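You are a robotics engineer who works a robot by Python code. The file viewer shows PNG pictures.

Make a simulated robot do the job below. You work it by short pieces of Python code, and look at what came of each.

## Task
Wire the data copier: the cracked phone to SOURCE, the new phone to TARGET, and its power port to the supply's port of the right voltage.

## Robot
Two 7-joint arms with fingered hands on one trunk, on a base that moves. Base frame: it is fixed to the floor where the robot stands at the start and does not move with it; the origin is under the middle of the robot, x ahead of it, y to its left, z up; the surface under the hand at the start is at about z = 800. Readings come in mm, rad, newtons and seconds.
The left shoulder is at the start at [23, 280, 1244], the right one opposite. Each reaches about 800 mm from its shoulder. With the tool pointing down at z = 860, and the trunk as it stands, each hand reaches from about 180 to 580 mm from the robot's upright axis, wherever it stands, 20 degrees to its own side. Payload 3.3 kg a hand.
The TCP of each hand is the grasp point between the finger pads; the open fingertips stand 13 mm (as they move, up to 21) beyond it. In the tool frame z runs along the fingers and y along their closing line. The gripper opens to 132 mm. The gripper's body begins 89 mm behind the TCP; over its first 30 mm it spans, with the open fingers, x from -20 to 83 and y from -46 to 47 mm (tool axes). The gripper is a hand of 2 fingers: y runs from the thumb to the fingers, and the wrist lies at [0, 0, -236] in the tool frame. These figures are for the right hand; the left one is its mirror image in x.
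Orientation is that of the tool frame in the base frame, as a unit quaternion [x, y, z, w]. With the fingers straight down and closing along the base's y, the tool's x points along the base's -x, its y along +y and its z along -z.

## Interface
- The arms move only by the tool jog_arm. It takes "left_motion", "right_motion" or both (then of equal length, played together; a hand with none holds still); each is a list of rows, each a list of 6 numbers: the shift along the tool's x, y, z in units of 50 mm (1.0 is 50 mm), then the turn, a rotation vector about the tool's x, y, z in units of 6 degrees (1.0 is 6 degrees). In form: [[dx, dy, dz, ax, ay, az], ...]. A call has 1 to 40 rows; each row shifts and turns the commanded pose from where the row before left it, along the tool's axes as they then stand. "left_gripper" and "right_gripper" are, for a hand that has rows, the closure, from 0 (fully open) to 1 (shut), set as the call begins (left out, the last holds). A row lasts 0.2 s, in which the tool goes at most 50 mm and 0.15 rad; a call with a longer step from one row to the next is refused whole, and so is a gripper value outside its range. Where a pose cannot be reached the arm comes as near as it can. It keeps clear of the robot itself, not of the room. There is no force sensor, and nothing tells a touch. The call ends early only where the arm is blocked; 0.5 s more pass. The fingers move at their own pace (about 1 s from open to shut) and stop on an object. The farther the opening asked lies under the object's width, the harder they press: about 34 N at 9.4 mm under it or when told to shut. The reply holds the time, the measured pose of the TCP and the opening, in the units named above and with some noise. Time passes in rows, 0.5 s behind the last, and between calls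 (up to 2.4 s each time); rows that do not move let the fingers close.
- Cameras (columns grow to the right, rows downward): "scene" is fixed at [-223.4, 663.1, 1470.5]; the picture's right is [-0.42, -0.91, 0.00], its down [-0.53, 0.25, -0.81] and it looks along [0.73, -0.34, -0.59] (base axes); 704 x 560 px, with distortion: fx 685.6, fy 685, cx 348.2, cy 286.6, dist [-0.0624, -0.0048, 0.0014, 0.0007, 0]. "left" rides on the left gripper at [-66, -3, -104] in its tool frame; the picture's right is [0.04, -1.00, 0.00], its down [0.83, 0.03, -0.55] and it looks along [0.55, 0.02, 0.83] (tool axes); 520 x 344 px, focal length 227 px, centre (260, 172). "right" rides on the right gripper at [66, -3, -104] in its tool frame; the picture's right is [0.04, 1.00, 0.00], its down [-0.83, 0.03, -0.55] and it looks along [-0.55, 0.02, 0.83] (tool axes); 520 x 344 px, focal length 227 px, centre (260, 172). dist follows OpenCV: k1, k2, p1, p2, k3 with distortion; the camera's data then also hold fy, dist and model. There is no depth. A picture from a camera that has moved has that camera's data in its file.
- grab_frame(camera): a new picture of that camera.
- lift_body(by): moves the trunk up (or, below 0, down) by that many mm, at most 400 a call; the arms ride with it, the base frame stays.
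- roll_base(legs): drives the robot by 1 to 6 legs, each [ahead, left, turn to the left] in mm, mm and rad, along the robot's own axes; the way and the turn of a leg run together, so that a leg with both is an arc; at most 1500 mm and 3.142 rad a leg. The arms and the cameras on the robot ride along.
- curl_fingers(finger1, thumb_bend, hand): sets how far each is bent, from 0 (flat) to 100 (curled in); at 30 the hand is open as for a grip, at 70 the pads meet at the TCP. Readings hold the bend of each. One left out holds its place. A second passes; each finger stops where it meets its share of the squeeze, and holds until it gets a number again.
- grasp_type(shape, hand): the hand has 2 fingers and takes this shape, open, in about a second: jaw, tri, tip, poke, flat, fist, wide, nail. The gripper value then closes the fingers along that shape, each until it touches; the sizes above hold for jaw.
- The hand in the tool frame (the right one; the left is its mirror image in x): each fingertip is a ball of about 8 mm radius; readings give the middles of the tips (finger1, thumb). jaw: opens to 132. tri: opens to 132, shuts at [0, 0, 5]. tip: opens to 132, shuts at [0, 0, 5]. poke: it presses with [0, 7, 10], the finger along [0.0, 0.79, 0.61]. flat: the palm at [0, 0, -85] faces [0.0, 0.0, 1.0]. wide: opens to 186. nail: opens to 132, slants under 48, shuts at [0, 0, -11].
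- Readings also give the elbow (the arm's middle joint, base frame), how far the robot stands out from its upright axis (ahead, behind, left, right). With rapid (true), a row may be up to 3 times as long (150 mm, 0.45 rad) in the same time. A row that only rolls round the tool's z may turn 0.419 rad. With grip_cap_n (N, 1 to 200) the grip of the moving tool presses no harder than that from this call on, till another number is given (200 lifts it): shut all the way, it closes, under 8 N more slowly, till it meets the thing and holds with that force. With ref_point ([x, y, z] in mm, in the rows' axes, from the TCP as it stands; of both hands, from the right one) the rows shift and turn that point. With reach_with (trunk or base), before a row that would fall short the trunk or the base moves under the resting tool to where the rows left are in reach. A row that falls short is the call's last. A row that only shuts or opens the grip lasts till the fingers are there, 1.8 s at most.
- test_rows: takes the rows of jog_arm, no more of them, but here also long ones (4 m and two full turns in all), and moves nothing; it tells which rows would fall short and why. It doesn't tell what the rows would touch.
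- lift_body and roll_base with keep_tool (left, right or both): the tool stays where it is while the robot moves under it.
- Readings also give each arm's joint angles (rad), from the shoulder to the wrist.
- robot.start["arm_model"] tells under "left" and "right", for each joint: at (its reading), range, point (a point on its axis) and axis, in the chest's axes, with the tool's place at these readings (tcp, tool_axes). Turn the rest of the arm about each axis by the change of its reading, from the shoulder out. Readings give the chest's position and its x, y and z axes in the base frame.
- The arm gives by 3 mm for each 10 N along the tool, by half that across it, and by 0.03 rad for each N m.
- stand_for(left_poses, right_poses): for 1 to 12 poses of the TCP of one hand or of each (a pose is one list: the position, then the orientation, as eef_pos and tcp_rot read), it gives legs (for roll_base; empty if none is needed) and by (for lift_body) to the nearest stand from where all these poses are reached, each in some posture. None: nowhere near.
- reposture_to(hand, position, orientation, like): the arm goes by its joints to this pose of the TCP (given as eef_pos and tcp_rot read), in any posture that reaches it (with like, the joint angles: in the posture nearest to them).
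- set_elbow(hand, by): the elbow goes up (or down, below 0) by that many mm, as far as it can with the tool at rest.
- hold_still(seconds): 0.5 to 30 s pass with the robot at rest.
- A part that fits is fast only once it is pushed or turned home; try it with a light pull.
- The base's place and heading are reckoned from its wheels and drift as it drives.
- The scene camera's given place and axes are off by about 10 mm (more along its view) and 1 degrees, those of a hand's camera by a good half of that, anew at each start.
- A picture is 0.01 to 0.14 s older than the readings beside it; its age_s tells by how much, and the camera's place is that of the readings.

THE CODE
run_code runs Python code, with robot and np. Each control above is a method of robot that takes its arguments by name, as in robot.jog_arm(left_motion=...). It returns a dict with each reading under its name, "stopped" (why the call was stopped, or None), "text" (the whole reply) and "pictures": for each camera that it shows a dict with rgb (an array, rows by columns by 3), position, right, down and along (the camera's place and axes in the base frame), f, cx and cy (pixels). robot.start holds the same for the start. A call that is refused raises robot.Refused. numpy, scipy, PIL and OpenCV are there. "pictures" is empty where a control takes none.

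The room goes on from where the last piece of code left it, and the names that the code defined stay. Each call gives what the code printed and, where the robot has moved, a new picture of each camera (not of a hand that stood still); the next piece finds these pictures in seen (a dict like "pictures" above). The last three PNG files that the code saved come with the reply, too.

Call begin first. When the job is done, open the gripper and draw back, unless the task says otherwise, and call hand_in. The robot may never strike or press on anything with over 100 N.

Request:
begin()

```text
The code runs in /workdir/runs/start0.
t: 0.0
left_eef_pos: [434.9, 244.4, 1104.7]
left_tcp_rot: [0.001, 1.0, 0.0, -0.001]
left_opening: 131.9
left_shape: jaw
left_bend: [30.0, 30.0]
left_fingertips: [[0.8, 73.9, 5.1], [-0.2, -75.0, 5.7]]
left_joint angles: [2.229, 0.37, -2.03, 1.443, -1.461, 0.611, -2.173]
left_elbow: [252.8, 364.0, 1403.2]
right_eef_pos: [396.0, -106.0, 1159.1]
right_tcp_rot: [0.0, 1.0, -0.001, 0.0]
right_opening: 131.9
right_shape: jaw
right_bend: [30.0, 30.0]
right_fingertips: [[0.6, 74.4, 4.8], [-0.3, -74.4, 5.4]]
right_joint angles: [2.356, 0.026, -1.936, 1.339, -1.463, 0.819, 1.213]
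right_elbow: [238.4, -262.2, 1439.6]
trunk travel left (down, up): [-525.0, 236.0]
robot x, y, heading: [-0.5, -1.3, 0.003]
stands out: [526.0, 280.0, 437.0, 341.0]
chest position: [7.6, 1.5, 1242.8]
chest axes: [[0.9998, 0.0, -0.0186], [0.0, 1.0, -0.0007], [0.0186, 0.0007, 0.9998]]
at 0 s; pictures: scene, right, left
```

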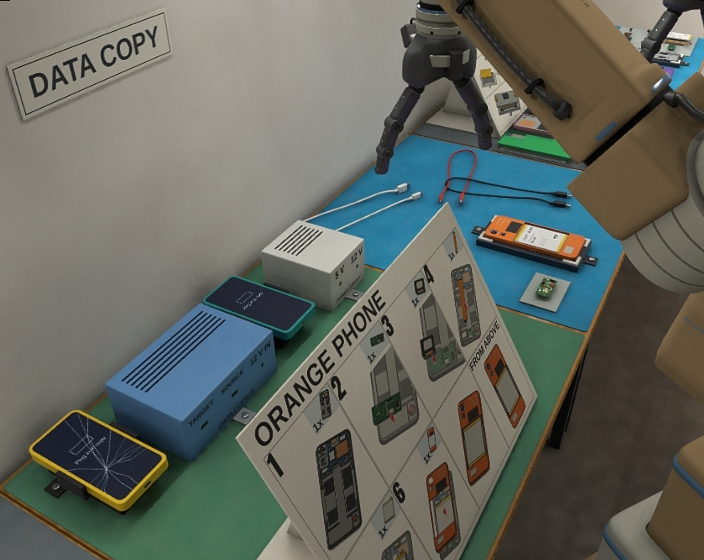

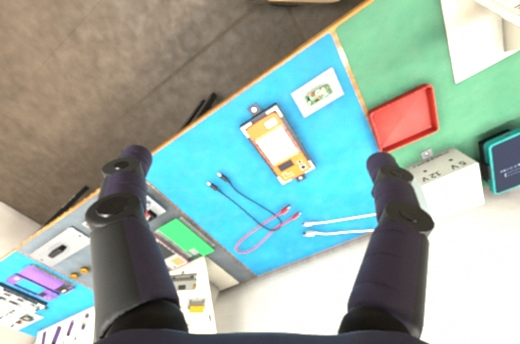

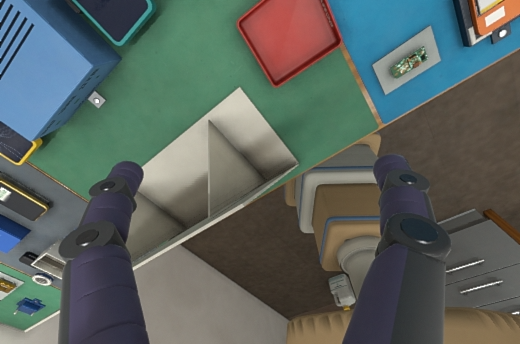

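```python
import cv2, json
from PIL import Image
print(robot.start.keys())
for k,v in robot.start['pictures'].items():
    print(k,{a:b for a,b in v.items() if a!='rgb'})
print(robot.start['arm_model'])
im=robot.start['pictures']['scene']['rgb']
Image.fromarray(im).resize((1408,1120),Image.LANCZOS).save('s.png')
im=robot.start['pictures']['right']['rgb']
Image.fromarray(im).resize((1560,1032),Image.LANCZOS).save('r.png')
im=robot.start['pictures']['left']['rgb']
Image.fromarray(im).resize((1560,1032),Image.LANCZOS).save('l.png')
```

```text
dict_keys(['stopped', 'text', 't', 'left_eef_pos', 'left_tcp_rot', 'left_opening', 'left_shape', 'left_bend', 'left_fingertips', 'left_joint angles', 'left_elbow', 'right_eef_pos', 'right_tcp_rot', 'right_opening', 'right_shape', 'right_bend', 'right_fingertips', 'right_joint angles', 'right_elbow', 'trunk travel left (down, up)', 'robot x, y, heading', 'stands out', 'chest position', 'chest axes', 'pictures', 'arm_model'])
scene {'position': array([-223.4,  663.1, 1470.5]), 'right': array([-0.4222, -0.9065,  0.    ]), 'down': array([-0.5334,  0.2484, -0.8085]), 'along': array([ 0.7329, -0.3414, -0.5884]), 'f': 685.6, 'cx': 348.2, 'cy': 286.6, 'fy': 685.0, 'dist': array([-0.0624, -0.0048,  0.0014,  0.0007,  0.    ]), 'model': 'radial', 'age_s': 0.078}
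right {'position': array([ 329.4, -107.7, 1264.3]), 'right': array([-0.041 ,  0.9992, -0.0015]), 'down': array([0.8333, 0.035 , 0.5516]), 'along': array([ 0.5513,  0.0214, -0.834 ]), 'f': 227.1, 'cx': 260.0, 'cy': 172.0, 'age_s': 0.079}
left {'position': array([ 500.4,  241.5, 1207. ]), 'right': array([-4.060e-02, -9.992e-01,  4.000e-04]), 'down': array([-0.8325,  0.0341,  0.5529]), 'along': array([-0.5525,  0.022 , -0.8332]), 'f': 227.1, 'cx': 260.0, 'cy': 172.0, 'age_s': 0.078}
{'left': {'at': [2.22896, 0.36966, -2.02947, 1.44374, -1.46171, 0.61052, -2.17328], 'range': [[-1.15192, 2.96706], [-0.40143, 2.56563], [-2.56563, 2.56563], [0.03491, 2.51327], [-1.46608, 1.46608], [-2.00713, 2.00713], [-3.00197, 3.00197]], 'point': [[15.0, 213.3, 1.1], [15.0, 279.3, 1.1], [79.2, 310.9, 51.2], [244.1, 360.8, 163.9], [384.9, 218.7, 165.3], [419.6, 241.8, 108.1], [420.8, 241.8, 53.1]], 'axis': [[0.0, -1.0, -0.0007], [-0.6148, -0.0006, 0.7887], [-0.7354, -0.3608, -0.5736], [0.4251, 0.4135, -0.8052], [-0.6626, -0.4638, -0.588], [-0.5667, 0.8239, -0.0113], [-0.0214, -0.001, 0.9998]], 'slides': [False, False, False, False, False, False, False], 'tcp': [424.7, 242.0, -128.2], 'tool_axes': [[-0.9998, -0.0001, -0.0214], [-0.0001, 1.0, 0.001], [0.0214, 0.001, -0.9998]]}, 'right': {'at': [2.35567, 0.02548, -1.93522, 1.33884, -1.46206, 0.81873, 1.21231], 'range': [[-1.15192, 2.96706], [-0.40143, 2.56563], [-2.56563, 2.56563], [0.03491, 2.51327], [-1.46608, 1.46608], [-2.00713, 2.00713], [-3.00197, 3.00197]], 'point': [[15.0, -215.0, 0.8], [15.0, -281.1, 0.7], [76.5, -283.4, 62.7], [227.7, -262.2, 200.7], [329.4, -90.2, 209.0], [378.9, -108.3, 161.7], [380.1, -108.2, 106.7]], 'axis': [[0.0, -1.0, -0.0007], [0.7096, 0.0005, -0.7046], [0.7044, -0.026, 0.7094], [-0.6566, 0.3559, 0.665], [0.6235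, -0.24, 0.7441], [0.3507, 0.9365, 0.0082], [0.022, 0.0005, -0.9998]], 'slides': [False, False, False, False, False, False, False], 'tcp': [384.1, -108.1, -74.6], 'tool_axes': [[-0.9998, -0.0001, -0.022], [-0.0001, 1.0, 0.0005], [0.022, 0.0005, -0.9998]]}}
at 0 s; pictures: s.png, r.png, l.png
```

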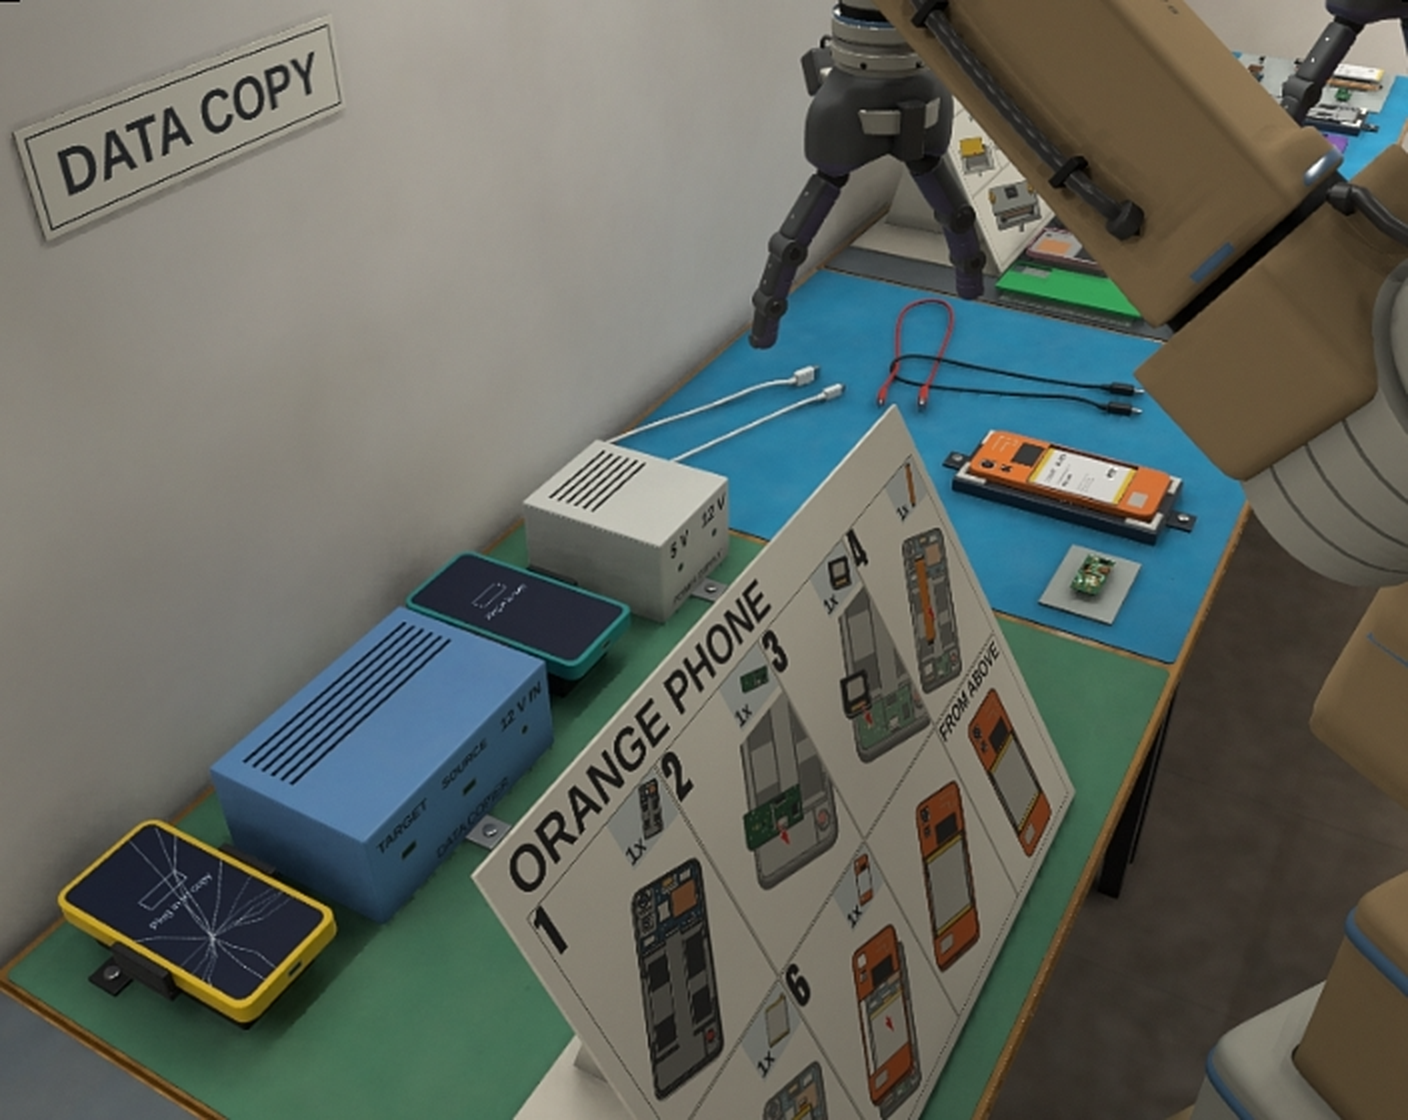

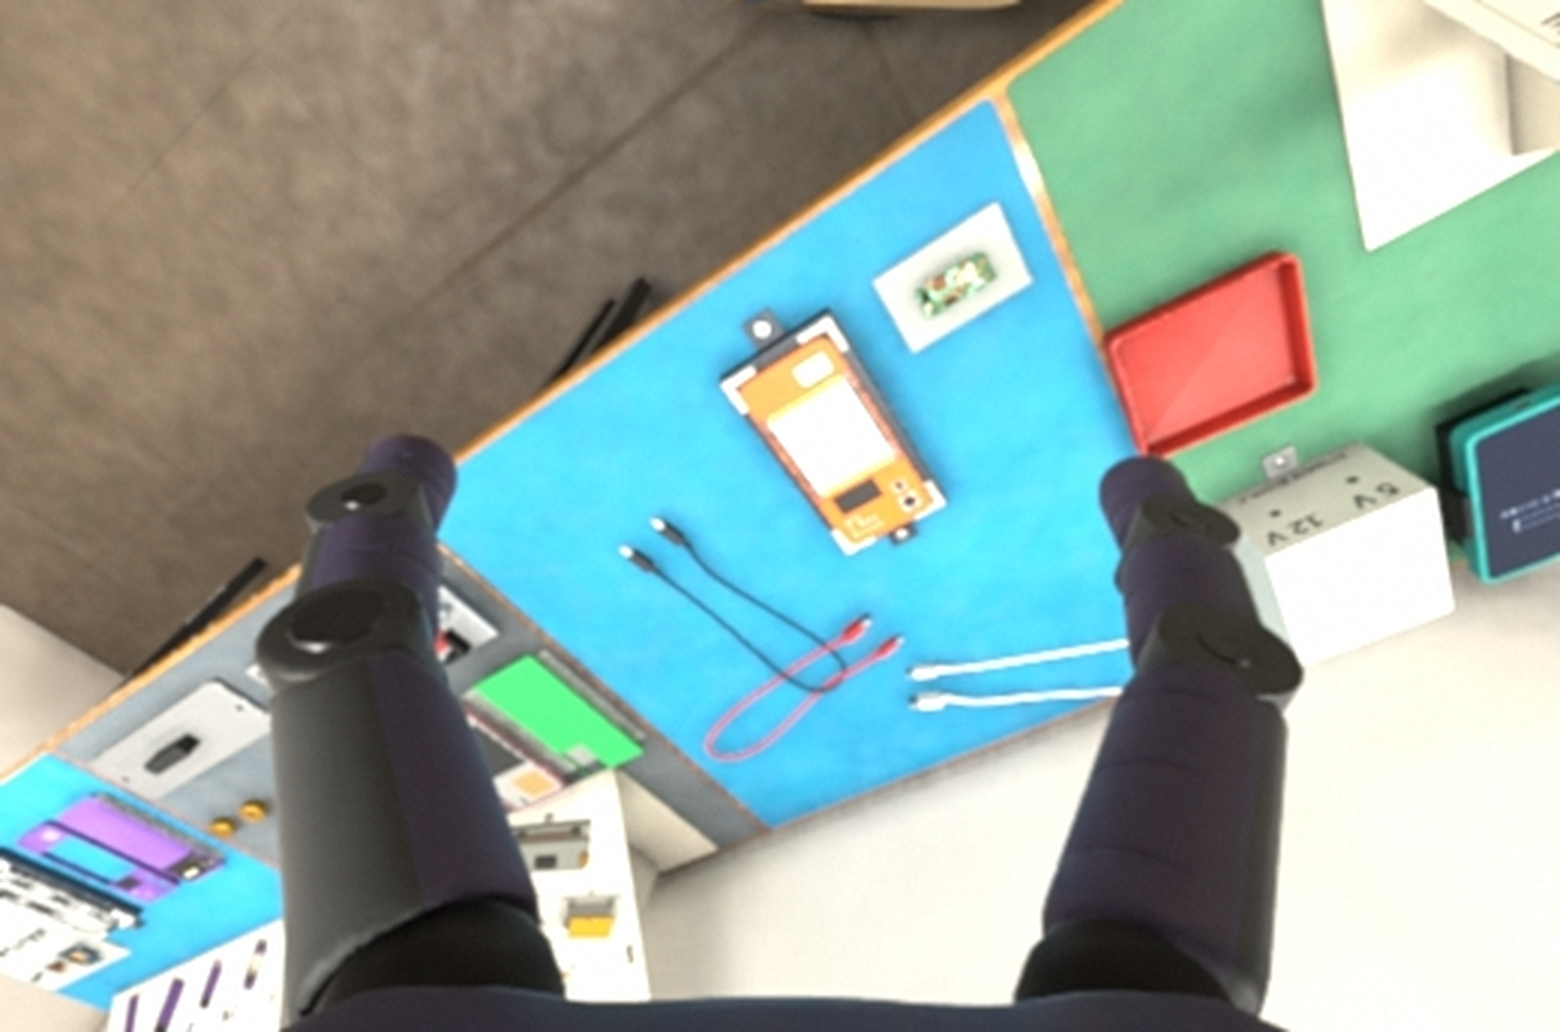

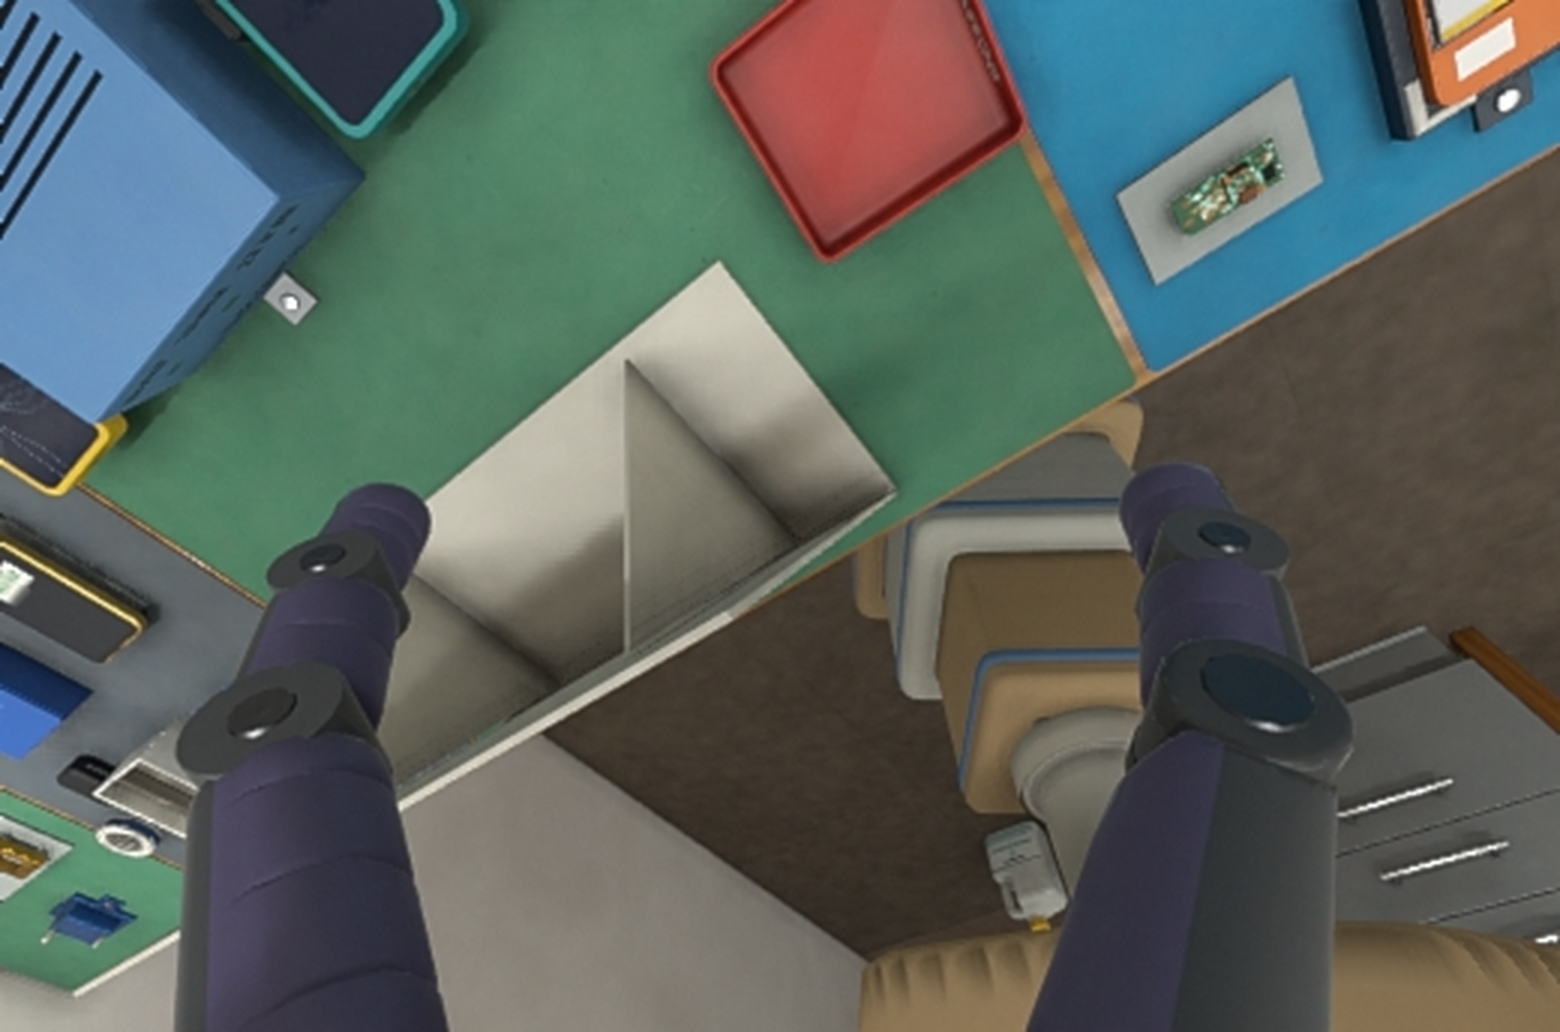

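```python
from scipy.spatial.transform import Rotation as Rot
np.set_printoptions(precision=2,suppress=True,linewidth=160)
def ray(c,u,v):
    if 'dist' in c and c.get('dist') is not None:
        K=np.array([[c['f'],0,c['cx']],[0,c.get('fy',c['f']),c['cy']],[0,0,1]])
        p=cv2.undistortPoints(np.array([[[u,v]]],float),K,np.array(c['dist']))[0,0]
    else:
        p=[(u-c['cx'])/c['f'],(v-c['cy'])/c['f']]
    d=p[0]*np.array(c['right'])+p[1]*np.array(c['down'])+np.array(c['along'])
    return np.array(c['position'],float),d/np.linalg.norm(d)
def onz(c,u,v,z):
    o,d=ray(c,u,v); return o+d*(z-o[2])/d[2]
def proj(c,P):
    P=np.atleast_2d(P)-np.array(c['position'])
    x=P@np.array(c['right']);y=P@np.array(c['down']);z=P@np.array(c['along'])
    x=x/z;y=y/z
    if 'dist' in c:
        k1,k2,p1,p2,k3=c['dist'];r2=x*x+y*y;f=1+k1*r2+k2*r2*r2
        x,y=x*f+2*p1*x*y+p2*(r2+2*x*x),y*f+p1*(r2+2*y*y)+2*p2*x*y
    return np.stack([c['cx']+c['f']*x,c['cy']+c.get('fy',c['f'])*y],-1).squeeze()
def tri(obs):
    A=np.zeros((3,3));b=np.zeros(3);R=[]
    for c,u,v in obs:
        o,d=ray(c,u,v);M=np.eye(3)-np.outer(d,d);A+=M;b+=M@o;R.append((o,M))
    p=np.linalg.solve(A,b)
    return p,[round(float(np.linalg.norm(M@(p-o))),2) for o,M in R]
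S0=robot.start['pictures']
s,r,l=S0['scene'],S0['right'],S0['left']
print('mat pad corners',tri([(s,1073/2,545/2),(r,1031/3,280/3),(l,1117/3,197/3)]))
print(tri([(s,1115/2,622/2),(r,999/3,203/3),(l,1157/3,283/3)]))
print('copier tab',tri([(s,489/2,829/2),(l,290/3,301/3)]))
print('supply tab',tri([(s,711/2,588/2),(r,1280/3,461/3)]))
print('copier top fr',tri([(s,544/2,660/2),(l,277/3,196/3)]))
print('copier top fl',tri([(s,365/2,842/2),(l,95/3,425/3)]))
print('5V',tri([(s,681/2,567/2),(r,1355/3,480/3)]))
print('12V',tri([(s,714/2,532/2),(r,1274/3,513/3)]))
for n,(u,v) in dict(w1=(806,376),w2=(833,392),r1=(883,397),r2=(922,399),b1=(1122,388),b2=(1120,408),tabFL=(0,978),tabBR=(826,268),tabmidF=(1172,665),yph=(294,969),tealport=(604,655)).items():
    print(n,onz(s,u/2,v/2,800))
for n,(u,v) in dict(w1=(930,701),w2=(925,672),r1=(886,649),r2=(855,630),b1=(643,562),b2=(673,535),tabBR=(770,828),tabmidF=(1000,85)).items():
    print(n,onz(r,u/3,v/3,800))
for n,(u,v) in dict(sign1=(720,262),sign2=(895,490),tray1=(712,70),tray2=(828,260),tray3=(1028,125)).items():
    print(n,onz(l,u/3,v/3,800))
print('sign top R',tri([(s,893/2,405/2),(l,735/3,615/3)]))
```

```text
mat pad corners (array([434.36,  53.7 , 854.84]), [22.96, 11.32, 28.17])
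(array([390.53,  27.61, 819.89]), [6.08, 2.99, 7.48])
copier tab (array([397.7 , 524.64, 813.28]), [1.95, 1.95])
supply tab (array([565.48, 280.33, 814.15]), [3.7, 3.7])
copier top fr (array([460.81, 458.5 , 885.46]), [1.76, 1.76])
copier top fl (array([355.38, 607.49, 879.95]), [1.95, 1.95])
5V (array([559.5 , 309.87, 848.64]), [2.71, 2.71])
12V (array([590.66, 266.03, 848.44]), [3.77, 3.77])
w1 [879.57  23.78 800.  ]
w2 [837.58  15.49 800.  ]
r1 [807.16 -25.32 800.  ]
r2 [787.08 -59.05 800.  ]
b1 [ 721.2  -260.42  800.  ]
b2 [ 688.36 -230.98  800.  ]
tabFL [414.02 828.29 800.  ]
tabBR [1113.15 -131.69  800.  ]
tabmidF [349.77  -5.83 800.  ]
yph [348.09 663.13 800.  ]
tealport [544.85 383.55 800.  ]
w1 [850.67  62.47 800.  ]
w2 [810.33  51.04 800.  ]
r1 [781.58   9.69 800.  ]
r2 [758.87 -21.8  800.  ]
b1 [ 688.39 -210.98  800.  ]
b2 [ 659.01 -184.04  800.  ]
tabBR [1074.92  -89.52  800.  ]
tabmidF [333.68  18.6  800.  ]
sign1 [406.99 279.59 800.  ]
sign2 [249.03 171.   800.  ]
tray1 [499.22 275.35 800.  ]
tray2 [405.56 217.57 800.  ]
tray3 [468.73 113.68 800.  ]
sign top R (array([ 378.42,  256.21, 1071.82]), [2.37, 2.37])
at 0 s; pictures: none, as the robot has not moved
```

```python
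ST={'r':robot.start}
def upd(res):
    ST['r']=res
    if res.get('stopped'): print('STOPPED:',res['stopped'])
    return res
def pose(h,res=None):
    res=res or ST['r']
    return np.array(res[h+'_eef_pos'],float),Rot.from_quat(res[h+'_tcp_rot'])
def mk_rows(p0,R0,p1,R1,step=40,astep=0.13,nmin=1):
    dp=np.array(p1,float)-p0; rv=(R0.inv()*R1).as_rotvec()
    n=int(max(nmin,np.ceil(np.linalg.norm(dp)/step),np.ceil(np.linalg.norm(rv)/astep)))
    rows=[]
    for i in range(n):
        Ri=R0*Rot.from_rotvec(rv*i/n)
        rows.append(list(Ri.inv().apply(dp/n)/50)+list(rv/n/np.radians(6)))
    return [[float(x) for x in r] for r in rows]
def ori(h,yaw,pitch=0,roll=0):
    # camera behind, looking toward azimuth yaw (deg); pitch>0: fingers lean toward the azimuth
    base=Rot.from_quat([0,1,0,0]) if h=='right' else Rot.from_quat([1,0,0,0])
    return Rot.from_euler('z',yaw,degrees=True)*Rot.from_euler('x',roll,degrees=True)*Rot.from_euler('y',-pitch,degrees=True)*base
def P7(p,R): return [float(x) for x in p]+[float(x) for x in R.as_quat()]
def show(res=None):
    res=res or ST['r']
    for k in ['t','left_eef_pos','left_tcp_rot','left_opening','left_joint angles','left_elbow','right_eef_pos','right_tcp_rot','right_opening','right_joint angles','right_elbow','trunk travel left (down, up)','robot x, y, heading','stands out','chest position','chest axes']:
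        print(k,res.get(k))
print(ori('left',0,30).as_matrix(), ori('right',0,30).as_matrix())
for h in ['left','right']:
  for n,p,y in [('yph',(330,640,850),35),('src',(390,520,850),35),('12in',(430,465,850),35),('12V',(570,250,850),35),('white',(840,60,815),-80),('red',(780,0,815),150),('black',(680,-200,815),-120)]:
    o=robot.stand_for(**{h+'_poses':[P7(p,ori(h,y))]})
    print(h,n,o['text'] if isinstance(o,dict) else o)
```

```text
[[ 0.87  0.    0.5 ]
 [ 0.   -1.    0.  ]
 [ 0.5   0.   -0.87]] [[-0.87  0.    0.5 ]
 [ 0.    1.    0.  ]
 [-0.5   0.   -0.87]]
left yph legs: [[0.0, 75.0, 0.0]]
by: 0.0
left src legs: []
by: -100.0
left 12in legs: []
by: -100.0
left 12V legs: [[150.0, 0.0, 0.0]]
by: 0.0
left white legs: [[300.0, -225.0, 0.0], [0.0, 0.0, -0.262]]
by: -100.0
left red legs: [[300.0, -225.0, 0.0]]
by: -200.0
left black legs: [[300.0, -300.0, 0.0]]
by: 0.0
right yph legs: [[-75.0, 225.0, 0.0], [0.0, 0.0, 1.571]]
by: 0.0
right src legs: [[75.0, 75.0, 0.0], [0.0, 0.0, 1.571]]
by: 0.0
right 12in legs: [[75.0, 150.0, 0.0], [0.0, 0.0, 1.047]]
by: -200.0
right 12V legs: [[75.0, 75.0, 0.0], [0.0, 0.0, 1.047]]
by: 0.0
right white legs: [[150.0, 75.0, 0.0], [0.0, 0.0, 1.047]]
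by: -200.0
right red legs: [[225.0, 0.0, 0.0], [0.0, 0.0, 0.524]]
by: -200.0
right black legs: [[150.0, 0.0, 0.0], [0.0, 0.0, 0.262]]
by: -100.0
at 0 s; pictures: scene
```

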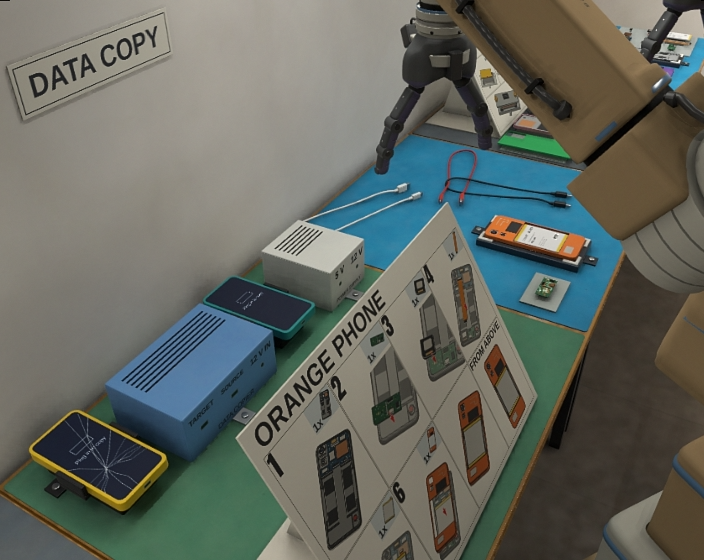

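```python
print('sign top L',onz(s,473/2,877/2,1072),'sign bottom R',onz(s,1075/2,795/2,815),onz(l,895/3,490/3,815),onz(l,720/3,262/3,815))
AM=robot.start['arm_model']
def fk(h,q,res=None):
    res=res or ST['r']; m=AM[h]
    T=np.eye(4);pts=[];axs=[]
    for i in range(7):
        p=np.array(m['point'][i]);a=np.array(m['axis'][i]);a=a/np.linalg.norm(a)
        pts.append(T[:3,:3]@p+T[:3,3]);axs.append(T[:3,:3]@a)
        Ri=Rot.from_rotvec(a*(q[i]-m['at'][i])).as_matrix();Ti=np.eye(4);Ti[:3,:3]=Ri;Ti[:3,3]=p-Ri@p
        T=T@Ti
    tcp=T[:3,:3]@np.array(m['tcp'])+T[:3,3];Rt=T[:3,:3]@np.array(m['tool_axes']).T
    C=np.array(res['chest axes']).T;c=np.array(res['chest position'])
    return C@tcp+c,C@Rt,np.array(pts)@C.T+c,np.array(axs)@C.T
for h in ['left','right']:
    t,R_,pts,axs=fk(h,ST['r'][h+'_joint angles']);print(t,'\n',R_,'\n',pts)
p0,R0=pose('left')
for yaw in [90,-90]:
    Rm=ori('left',yaw)
    rows=mk_rows(p0,R0,p0,Rm)+mk_rows(p0,Rm,p0,ori('left',45))
    print(yaw,robot.test_rows(left_motion=rows)['text'])
```

```text
sign top L [ 130.95  591.68 1072.  ] sign bottom R [258.19 159.91 815.  ] [258.3 173.6 815. ] [410.43 278.19 815.  ]
[ 430.01  243.46 1106.58] 
 [[-1. -0.  0.]
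 [-0.  1. -0.]
 [-0. -0. -1.]] 
 [[  22.62  214.8  1243.47]
 [  22.62  280.8  1243.43]
 [  87.73  312.46 1292.3 ]
 [ 254.68  362.52 1401.85]
 [ 395.64  220.58 1400.77]
 [ 429.28  243.63 1342.93]
 [ 429.46  243.55 1287.91]]
[ 390.25 -107.2  1161.2 ] 
 [[-1.  0.  0.]
 [ 0.  1. -0.]
 [-0. -0. -1.]] 
 [[  22.61 -213.5  1243.47]
 [  22.61 -279.6  1243.42]
 [  85.23 -281.9  1304.28]
 [ 238.94 -260.72 1439.47]
 [ 340.92  -88.79 1445.73]
 [ 389.5  -107.04 1397.55]
 [ 389.66 -107.03 1342.54]]
90 left hand would fall short: row 10, 11, 12, 13, 14, 15, 16, 17, 18, 19, 20 (row 10: joint 3, 7 at its end (1 is at the shoulder); short by 1.0 mm and 0.07 rad; another posture of the arm reaches the last pose; with reach_with the robot looks for a place from which the rows are in reach)
left fingertips at the last pose, as now bent (base frame): [[486.0, 191.0, 1101.0], [380.0, 296.0, 1100.0]]
-90 every row is in reach
left fingertips at the last pose, as now bent (base frame): [[486.0, 191.0, 1101.0], [380.0, 296.0, 1100.0]]
at 0 s; pictures: scene
```

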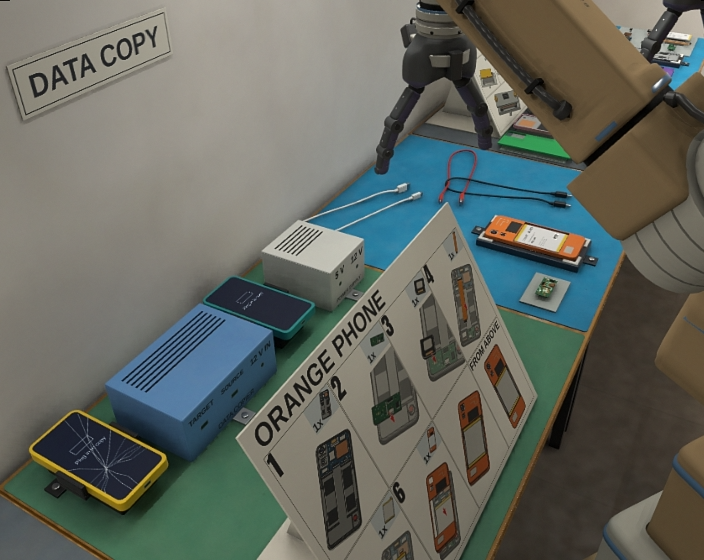

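```python
def goto(h,p=None,R=None,grip=None,step=40,astep=0.13,via=(),test=True,**kw):
    p0,R0=pose(h);rows=[]
    for pp,RR in list(via)+[(p,R)]:
        pp=p0 if pp is None else np.array(pp,float);RR=R0 if RR is None else RR
        rows+=mk_rows(p0,R0,pp,RR,step,astep);p0,R0=pp,RR
    if test and len(rows)<=40:
        t=robot.test_rows(**{h+'_motion':rows})['text']
        if 'every row is in reach' not in t:
            print('NOT MOVED:',t);return None
    for i in range(0,len(rows),40):
        a={h+'_motion':rows[i:i+40]}
        if grip is not None:a[h+'_gripper']=grip
        res=upd(robot.jog_arm(**a,**kw))
        if res['stopped']:break
    p1,R1=pose(h)
    print(h,'at',p1,'err',p1-p0,'rot err',np.degrees((R0.inv()*R1).as_rotvec()),'q',res[h+'_joint angles'],'elbow',res[h+'_elbow'],'open',res[h+'_opening'])
    return res
PICS={}
def snap(cam,name=None,k=3,crop=None,save=True):
    res=robot.grab_frame(camera=cam);c=res['pictures'][cam]
    if 'left_eef_pos' in res: ST['r']=res
    c['res']={a:b for a,b in res.items() if a!='pictures'}
    if name:PICS[name]=c
    if save:view(c,(name or cam)+'.png',k,crop)
    return c
def view(c,fn,k=3,crop=None,marks=None,gain=1.0):
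    im=c['rgb'] if isinstance(c,dict) else c
    x0,y0,x1,y1=crop or (0,0,im.shape[1],im.shape[0])
    im=np.ascontiguousarray(im[y0:y1,x0:x1])
    if gain!=1.0: im=(255*(im/255.)**(1/gain)).astype(np.uint8)
    im=cv2.resize(im,None,fx=k,fy=k,interpolation=cv2.INTER_CUBIC)
    st=10 if k>=7 else (20 if k>=4 else 50)
    for x in range((x0//st+1)*st,x1,st):
        X=int((x-x0+0.5)*k);cv2.line(im,(X,0),(X,8),(255,255,0),1);cv2.putText(im,str(x),(X-12,20),0,0.4,(255,255,0),1)
    for y in range((y0//st+1)*st,y1,st):
        Y=int((y-y0+0.5)*k);cv2.line(im,(0,Y),(8,Y),(255,255,0),1);cv2.putText(im,str(y),(10,Y+4),0,0.4,(255,255,0),1)
    if marks is not None:
        for u,v in np.atleast_2d(marks):
            cv2.drawMarker(im,(int((u-x0+0.5)*k),int((v-y0+0.5)*k)),(255,0,255),cv2.MARKER_CROSS,9,1)
    Image.fromarray(im).save(fn)
p0,R0=pose('left')
goto('left',(420,330,1130),ori('left',45),via=[((435,260,1130),ori('left',-90))])
c=snap('left','L1');print(c['res'].keys())
```

```text
left at [ 418.3  328.1 1130.5] err [-1.7 -1.9  0.5] rot err [-0.11 -0.04 -0.18] q [2.449, 0.503, -2.327, 1.527, -1.363, 0.737, 1.602] elbow [210.8, 401.4, 1429.5] open 131.9
dict_keys(['stopped', 'text', 'taken'])
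at 8 s; pictures: scene, left, L1.png
```

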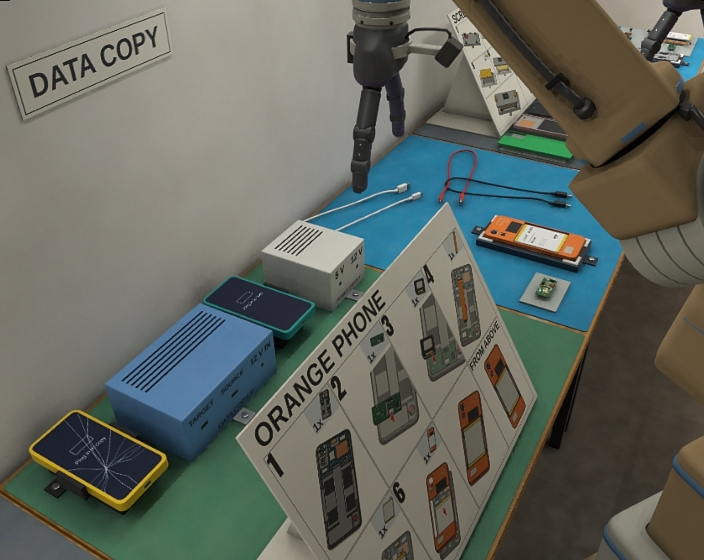

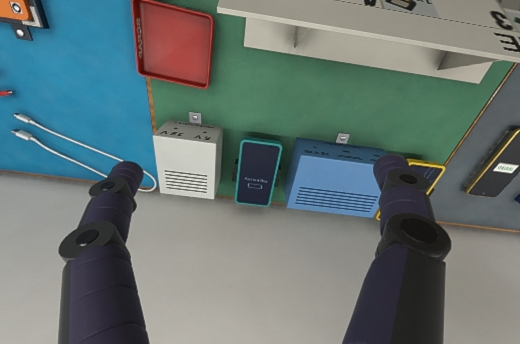

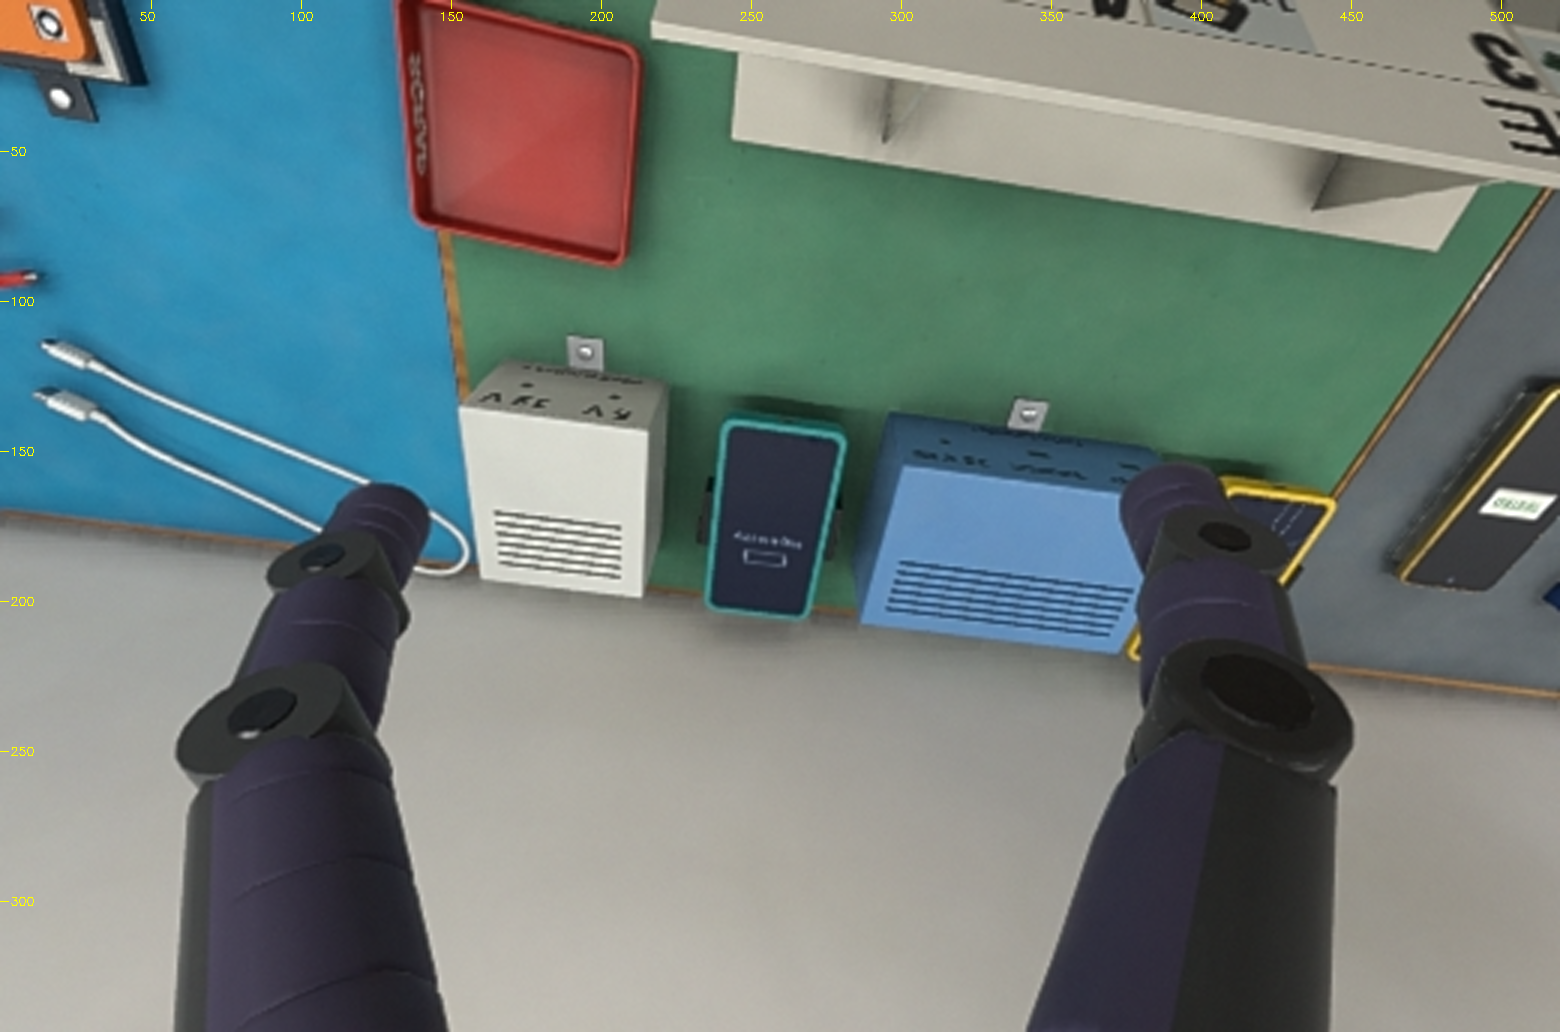

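```python
c=PICS['L1']
print('sign top R',tri([(s,893/2,405/2),(l,735/3,615/3),(c,651/3,38/3)]))
print('copier tab',tri([(s,489/2,829/2),(l,290/3,301/3),(c,1028/3,412/3)]))
print('supply tab',tri([(r,1280/3,461/3),(c,585/3,352/3),(s,711/2,588/2)]))
print('sign base',tri([(l,720/3,262/3),(c,732/3,140/3)]), onz(c,1437/3,250/3,815))
print('copier top fr',tri([(s,544/2,660/2),(l,277/3,196/3),(c,903/3,464/3)]))
print('wall',onz(c,0,510/3,812),onz(c,1560/3,697/3,812))
def NT(n,t,z,a=36):
    a=np.radians(a);return np.array([n*np.cos(a)-t*np.sin(a),n*np.sin(a)+t*np.cos(a),z])
def toNT(p,a=36):
    a=np.radians(a);p=np.array(p);return np.stack([p[...,0]*np.cos(a)+p[...,1]*np.sin(a),-p[...,0]*np.sin(a)+p[...,1]*np.cos(a),p[...,2]],-1)
print(toNT([[378,256,1072],[131,592,1072],[461,458,885],[355,607,880],[591,266,848],[559,310,848]]))
goto('left',NT(600,20,990),ori('left',36),via=[(NT(600,20,1130),ori('left',36))])
c=snap('left','L2')
print(toNT(fk('left',ST['r']['left_joint angles'])[2]))
```

```text
sign top R (array([ 380.31,  258.2 , 1072.06]), [4.98, 0.11, 5.06])
copier tab (array([397.09, 527.52, 816.45]), [4.92, 3.23, 6.74])
supply tab (array([565.91, 286.9 , 812.83]), [6.72, 9.65, 6.71])
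sign base (array([410.94, 283.06, 812.31]), [4.75, 4.75]) [174.4  625.43 815.  ]
copier top fr (array([460.39, 460.83, 887.58]), [4.07, 2.22, 5.13])
wall [961.18  49.25 812.  ] [ 238.94 1118.08  812.  ]
[[ 456.28  -15.07 1072.  ]
 [ 453.95  401.94 1072.  ]
 [ 642.16   99.56  885.  ]
 [ 643.99  282.41  880.  ]
 [ 634.48 -132.18  848.  ]
 [ 634.45  -77.78  848.  ]]
left at [473.7 369.9 990. ] err [0.05 1.05 0.  ] rot err [ 0.04  0.25 -0.22] q [2.054, 0.538, -2.334, 1.292, -1.183, 0.51, 1.335] elbow [264.2, 410.4, 1343.0] open 131.9
[[ 144.86  159.89 1242.39]
 [ 183.65  213.29 1242.29]
 [ 264.14  210.26 1276.1 ]
 [ 456.4   178.05 1342.29]
 [ 559.84   14.44 1291.82]
 [ 594.03   22.62 1230.39]
 [ 594.53   22.52 1175.38]]
at 9 s; pictures: scene, left, L2.png
```

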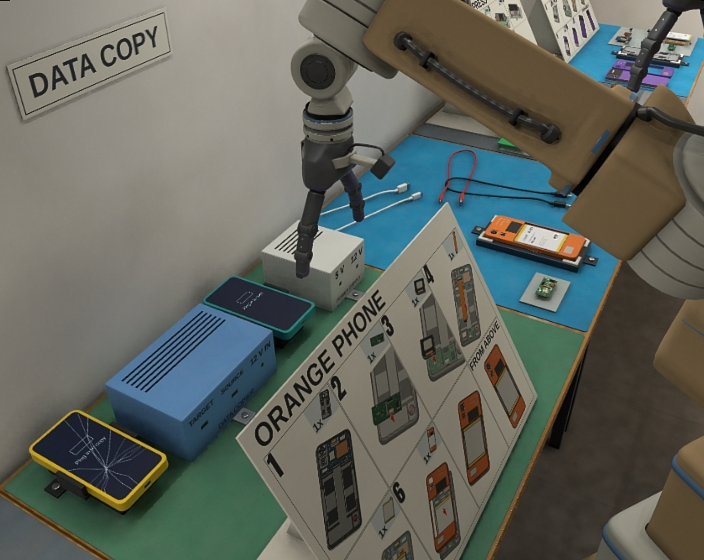

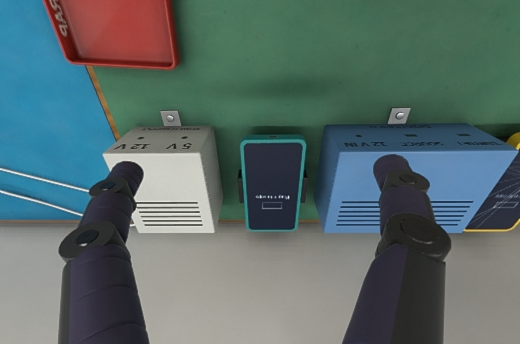

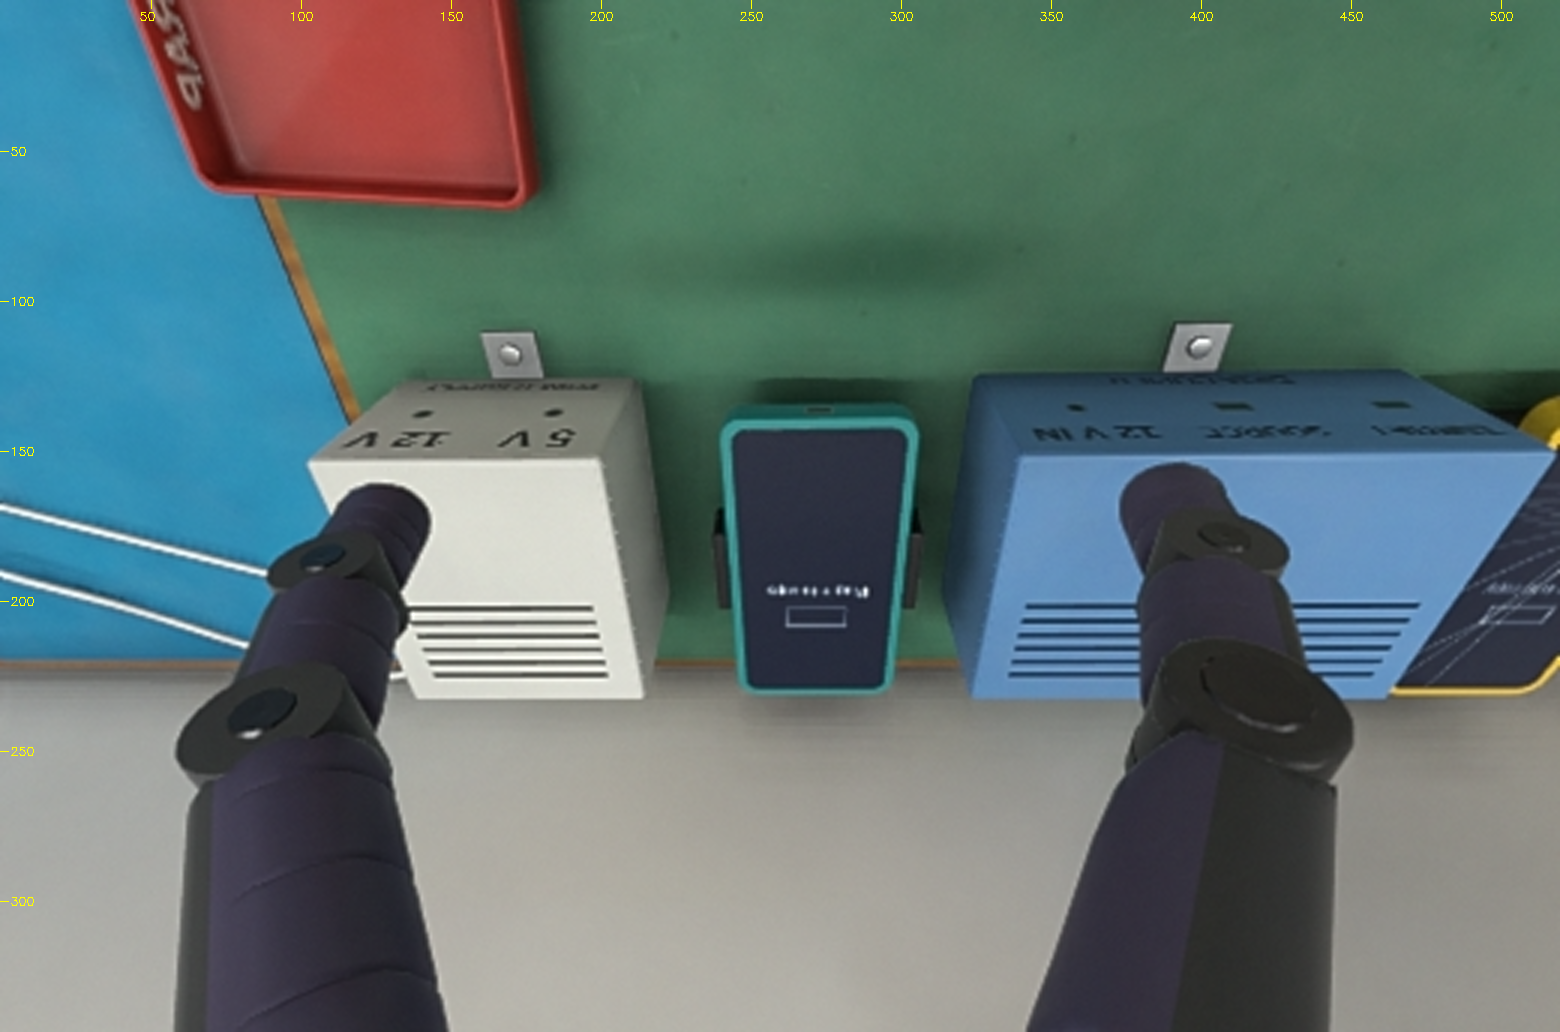

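```python
SIGN_A=np.array([380,258,1074.]);SIGN_B=np.array([133,594,1074.]);SIGN_C=np.array([258,170,815.])
def sign_pts():
    u=np.linspace(0,1,43)[:,None,None];v=np.linspace(0,1,30)[None,:,None]
    return (SIGN_A+u*(SIGN_B-SIGN_A)+v*(SIGN_C-SIGN_A)).reshape(-1,3)
SP=sign_pts()
def segd(P,a,b):
    d=b-a;t=np.clip((P-a)@d/(d@d),0,1);return np.linalg.norm(P-a-t[:,None]*d,axis=1).min()
def clear(h,res=None,q=None):
    res=res or ST['r'];tcp,R_,pts,axs=fk(h,q if q is not None else res[h+'_joint angles'],res)
    sx=-1 if h=='left' else 1
    cam=tcp+R_@np.array([70*sx,0,-108])
    o=dict(upper=segd(SP,pts[1],pts[3])-70,fore=segd(SP,pts[3],pts[4])-60,wrist=segd(SP,pts[4],pts[5])-45,hand=segd(SP,pts[5],tcp-R_[:,2]*90)-48,cam=segd(SP,cam,cam+[0,0,1])-25)
    return {k:int(v) for k,v in o.items()}
print(clear('left'))
for tgt in [NT(600,120,930),NT(600,150,890),NT(600,170,860)]:
    if goto('left',tgt,ori('left',34)) is None:break
    cl=clear('left');print(cl)
    if min(cl.values())<25:break
c=snap('left','L3')
view(c,'z.png',8,(150,100,350,200))
```

```text
{'upper': 182, 'fore': 180, 'wrist': 161, 'hand': 88, 'cam': 46}
left at [415.9 450.4 930.1] err [1.02 0.65 0.1 ] rot err [-0.3  -0.21  0.39] q [1.974, 0.873, -2.286, 1.464, -1.18, 0.29, 1.147] elbow [221.0, 487.8, 1298.7] open 131.9
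{'upper': 151, 'fore': 141, 'wrist': 123, 'hand': 90, 'cam': 49}
left at [395.2 474.4 889.8] err [-2.04  0.38 -0.2 ] rot err [-0.07  0.22 -0.08] q [1.859, 0.965, -2.244, 1.471, -1.136, 0.19, 1.093] elbow [207.8, 509.2, 1273.6] open 131.9
{'upper': 127, 'fore': 111, 'wrist': 101, 'hand': 88, 'cam': 69}
left at [385.8 490.  861. ] err [ 0.31 -0.2   1.  ] rot err [ 0.32 -0.26 -0.19] q [1.747, 1.002, -2.176, 1.417, -1.122, 0.15, 1.019] elbow [201.9, 513.4, 1251.0] open 131.9
{'upper': 106, 'fore': 91, 'wrist': 96, 'hand': 91, 'cam': 86}
at 12 s; pictures: scene, left, L3.png, z.png
```

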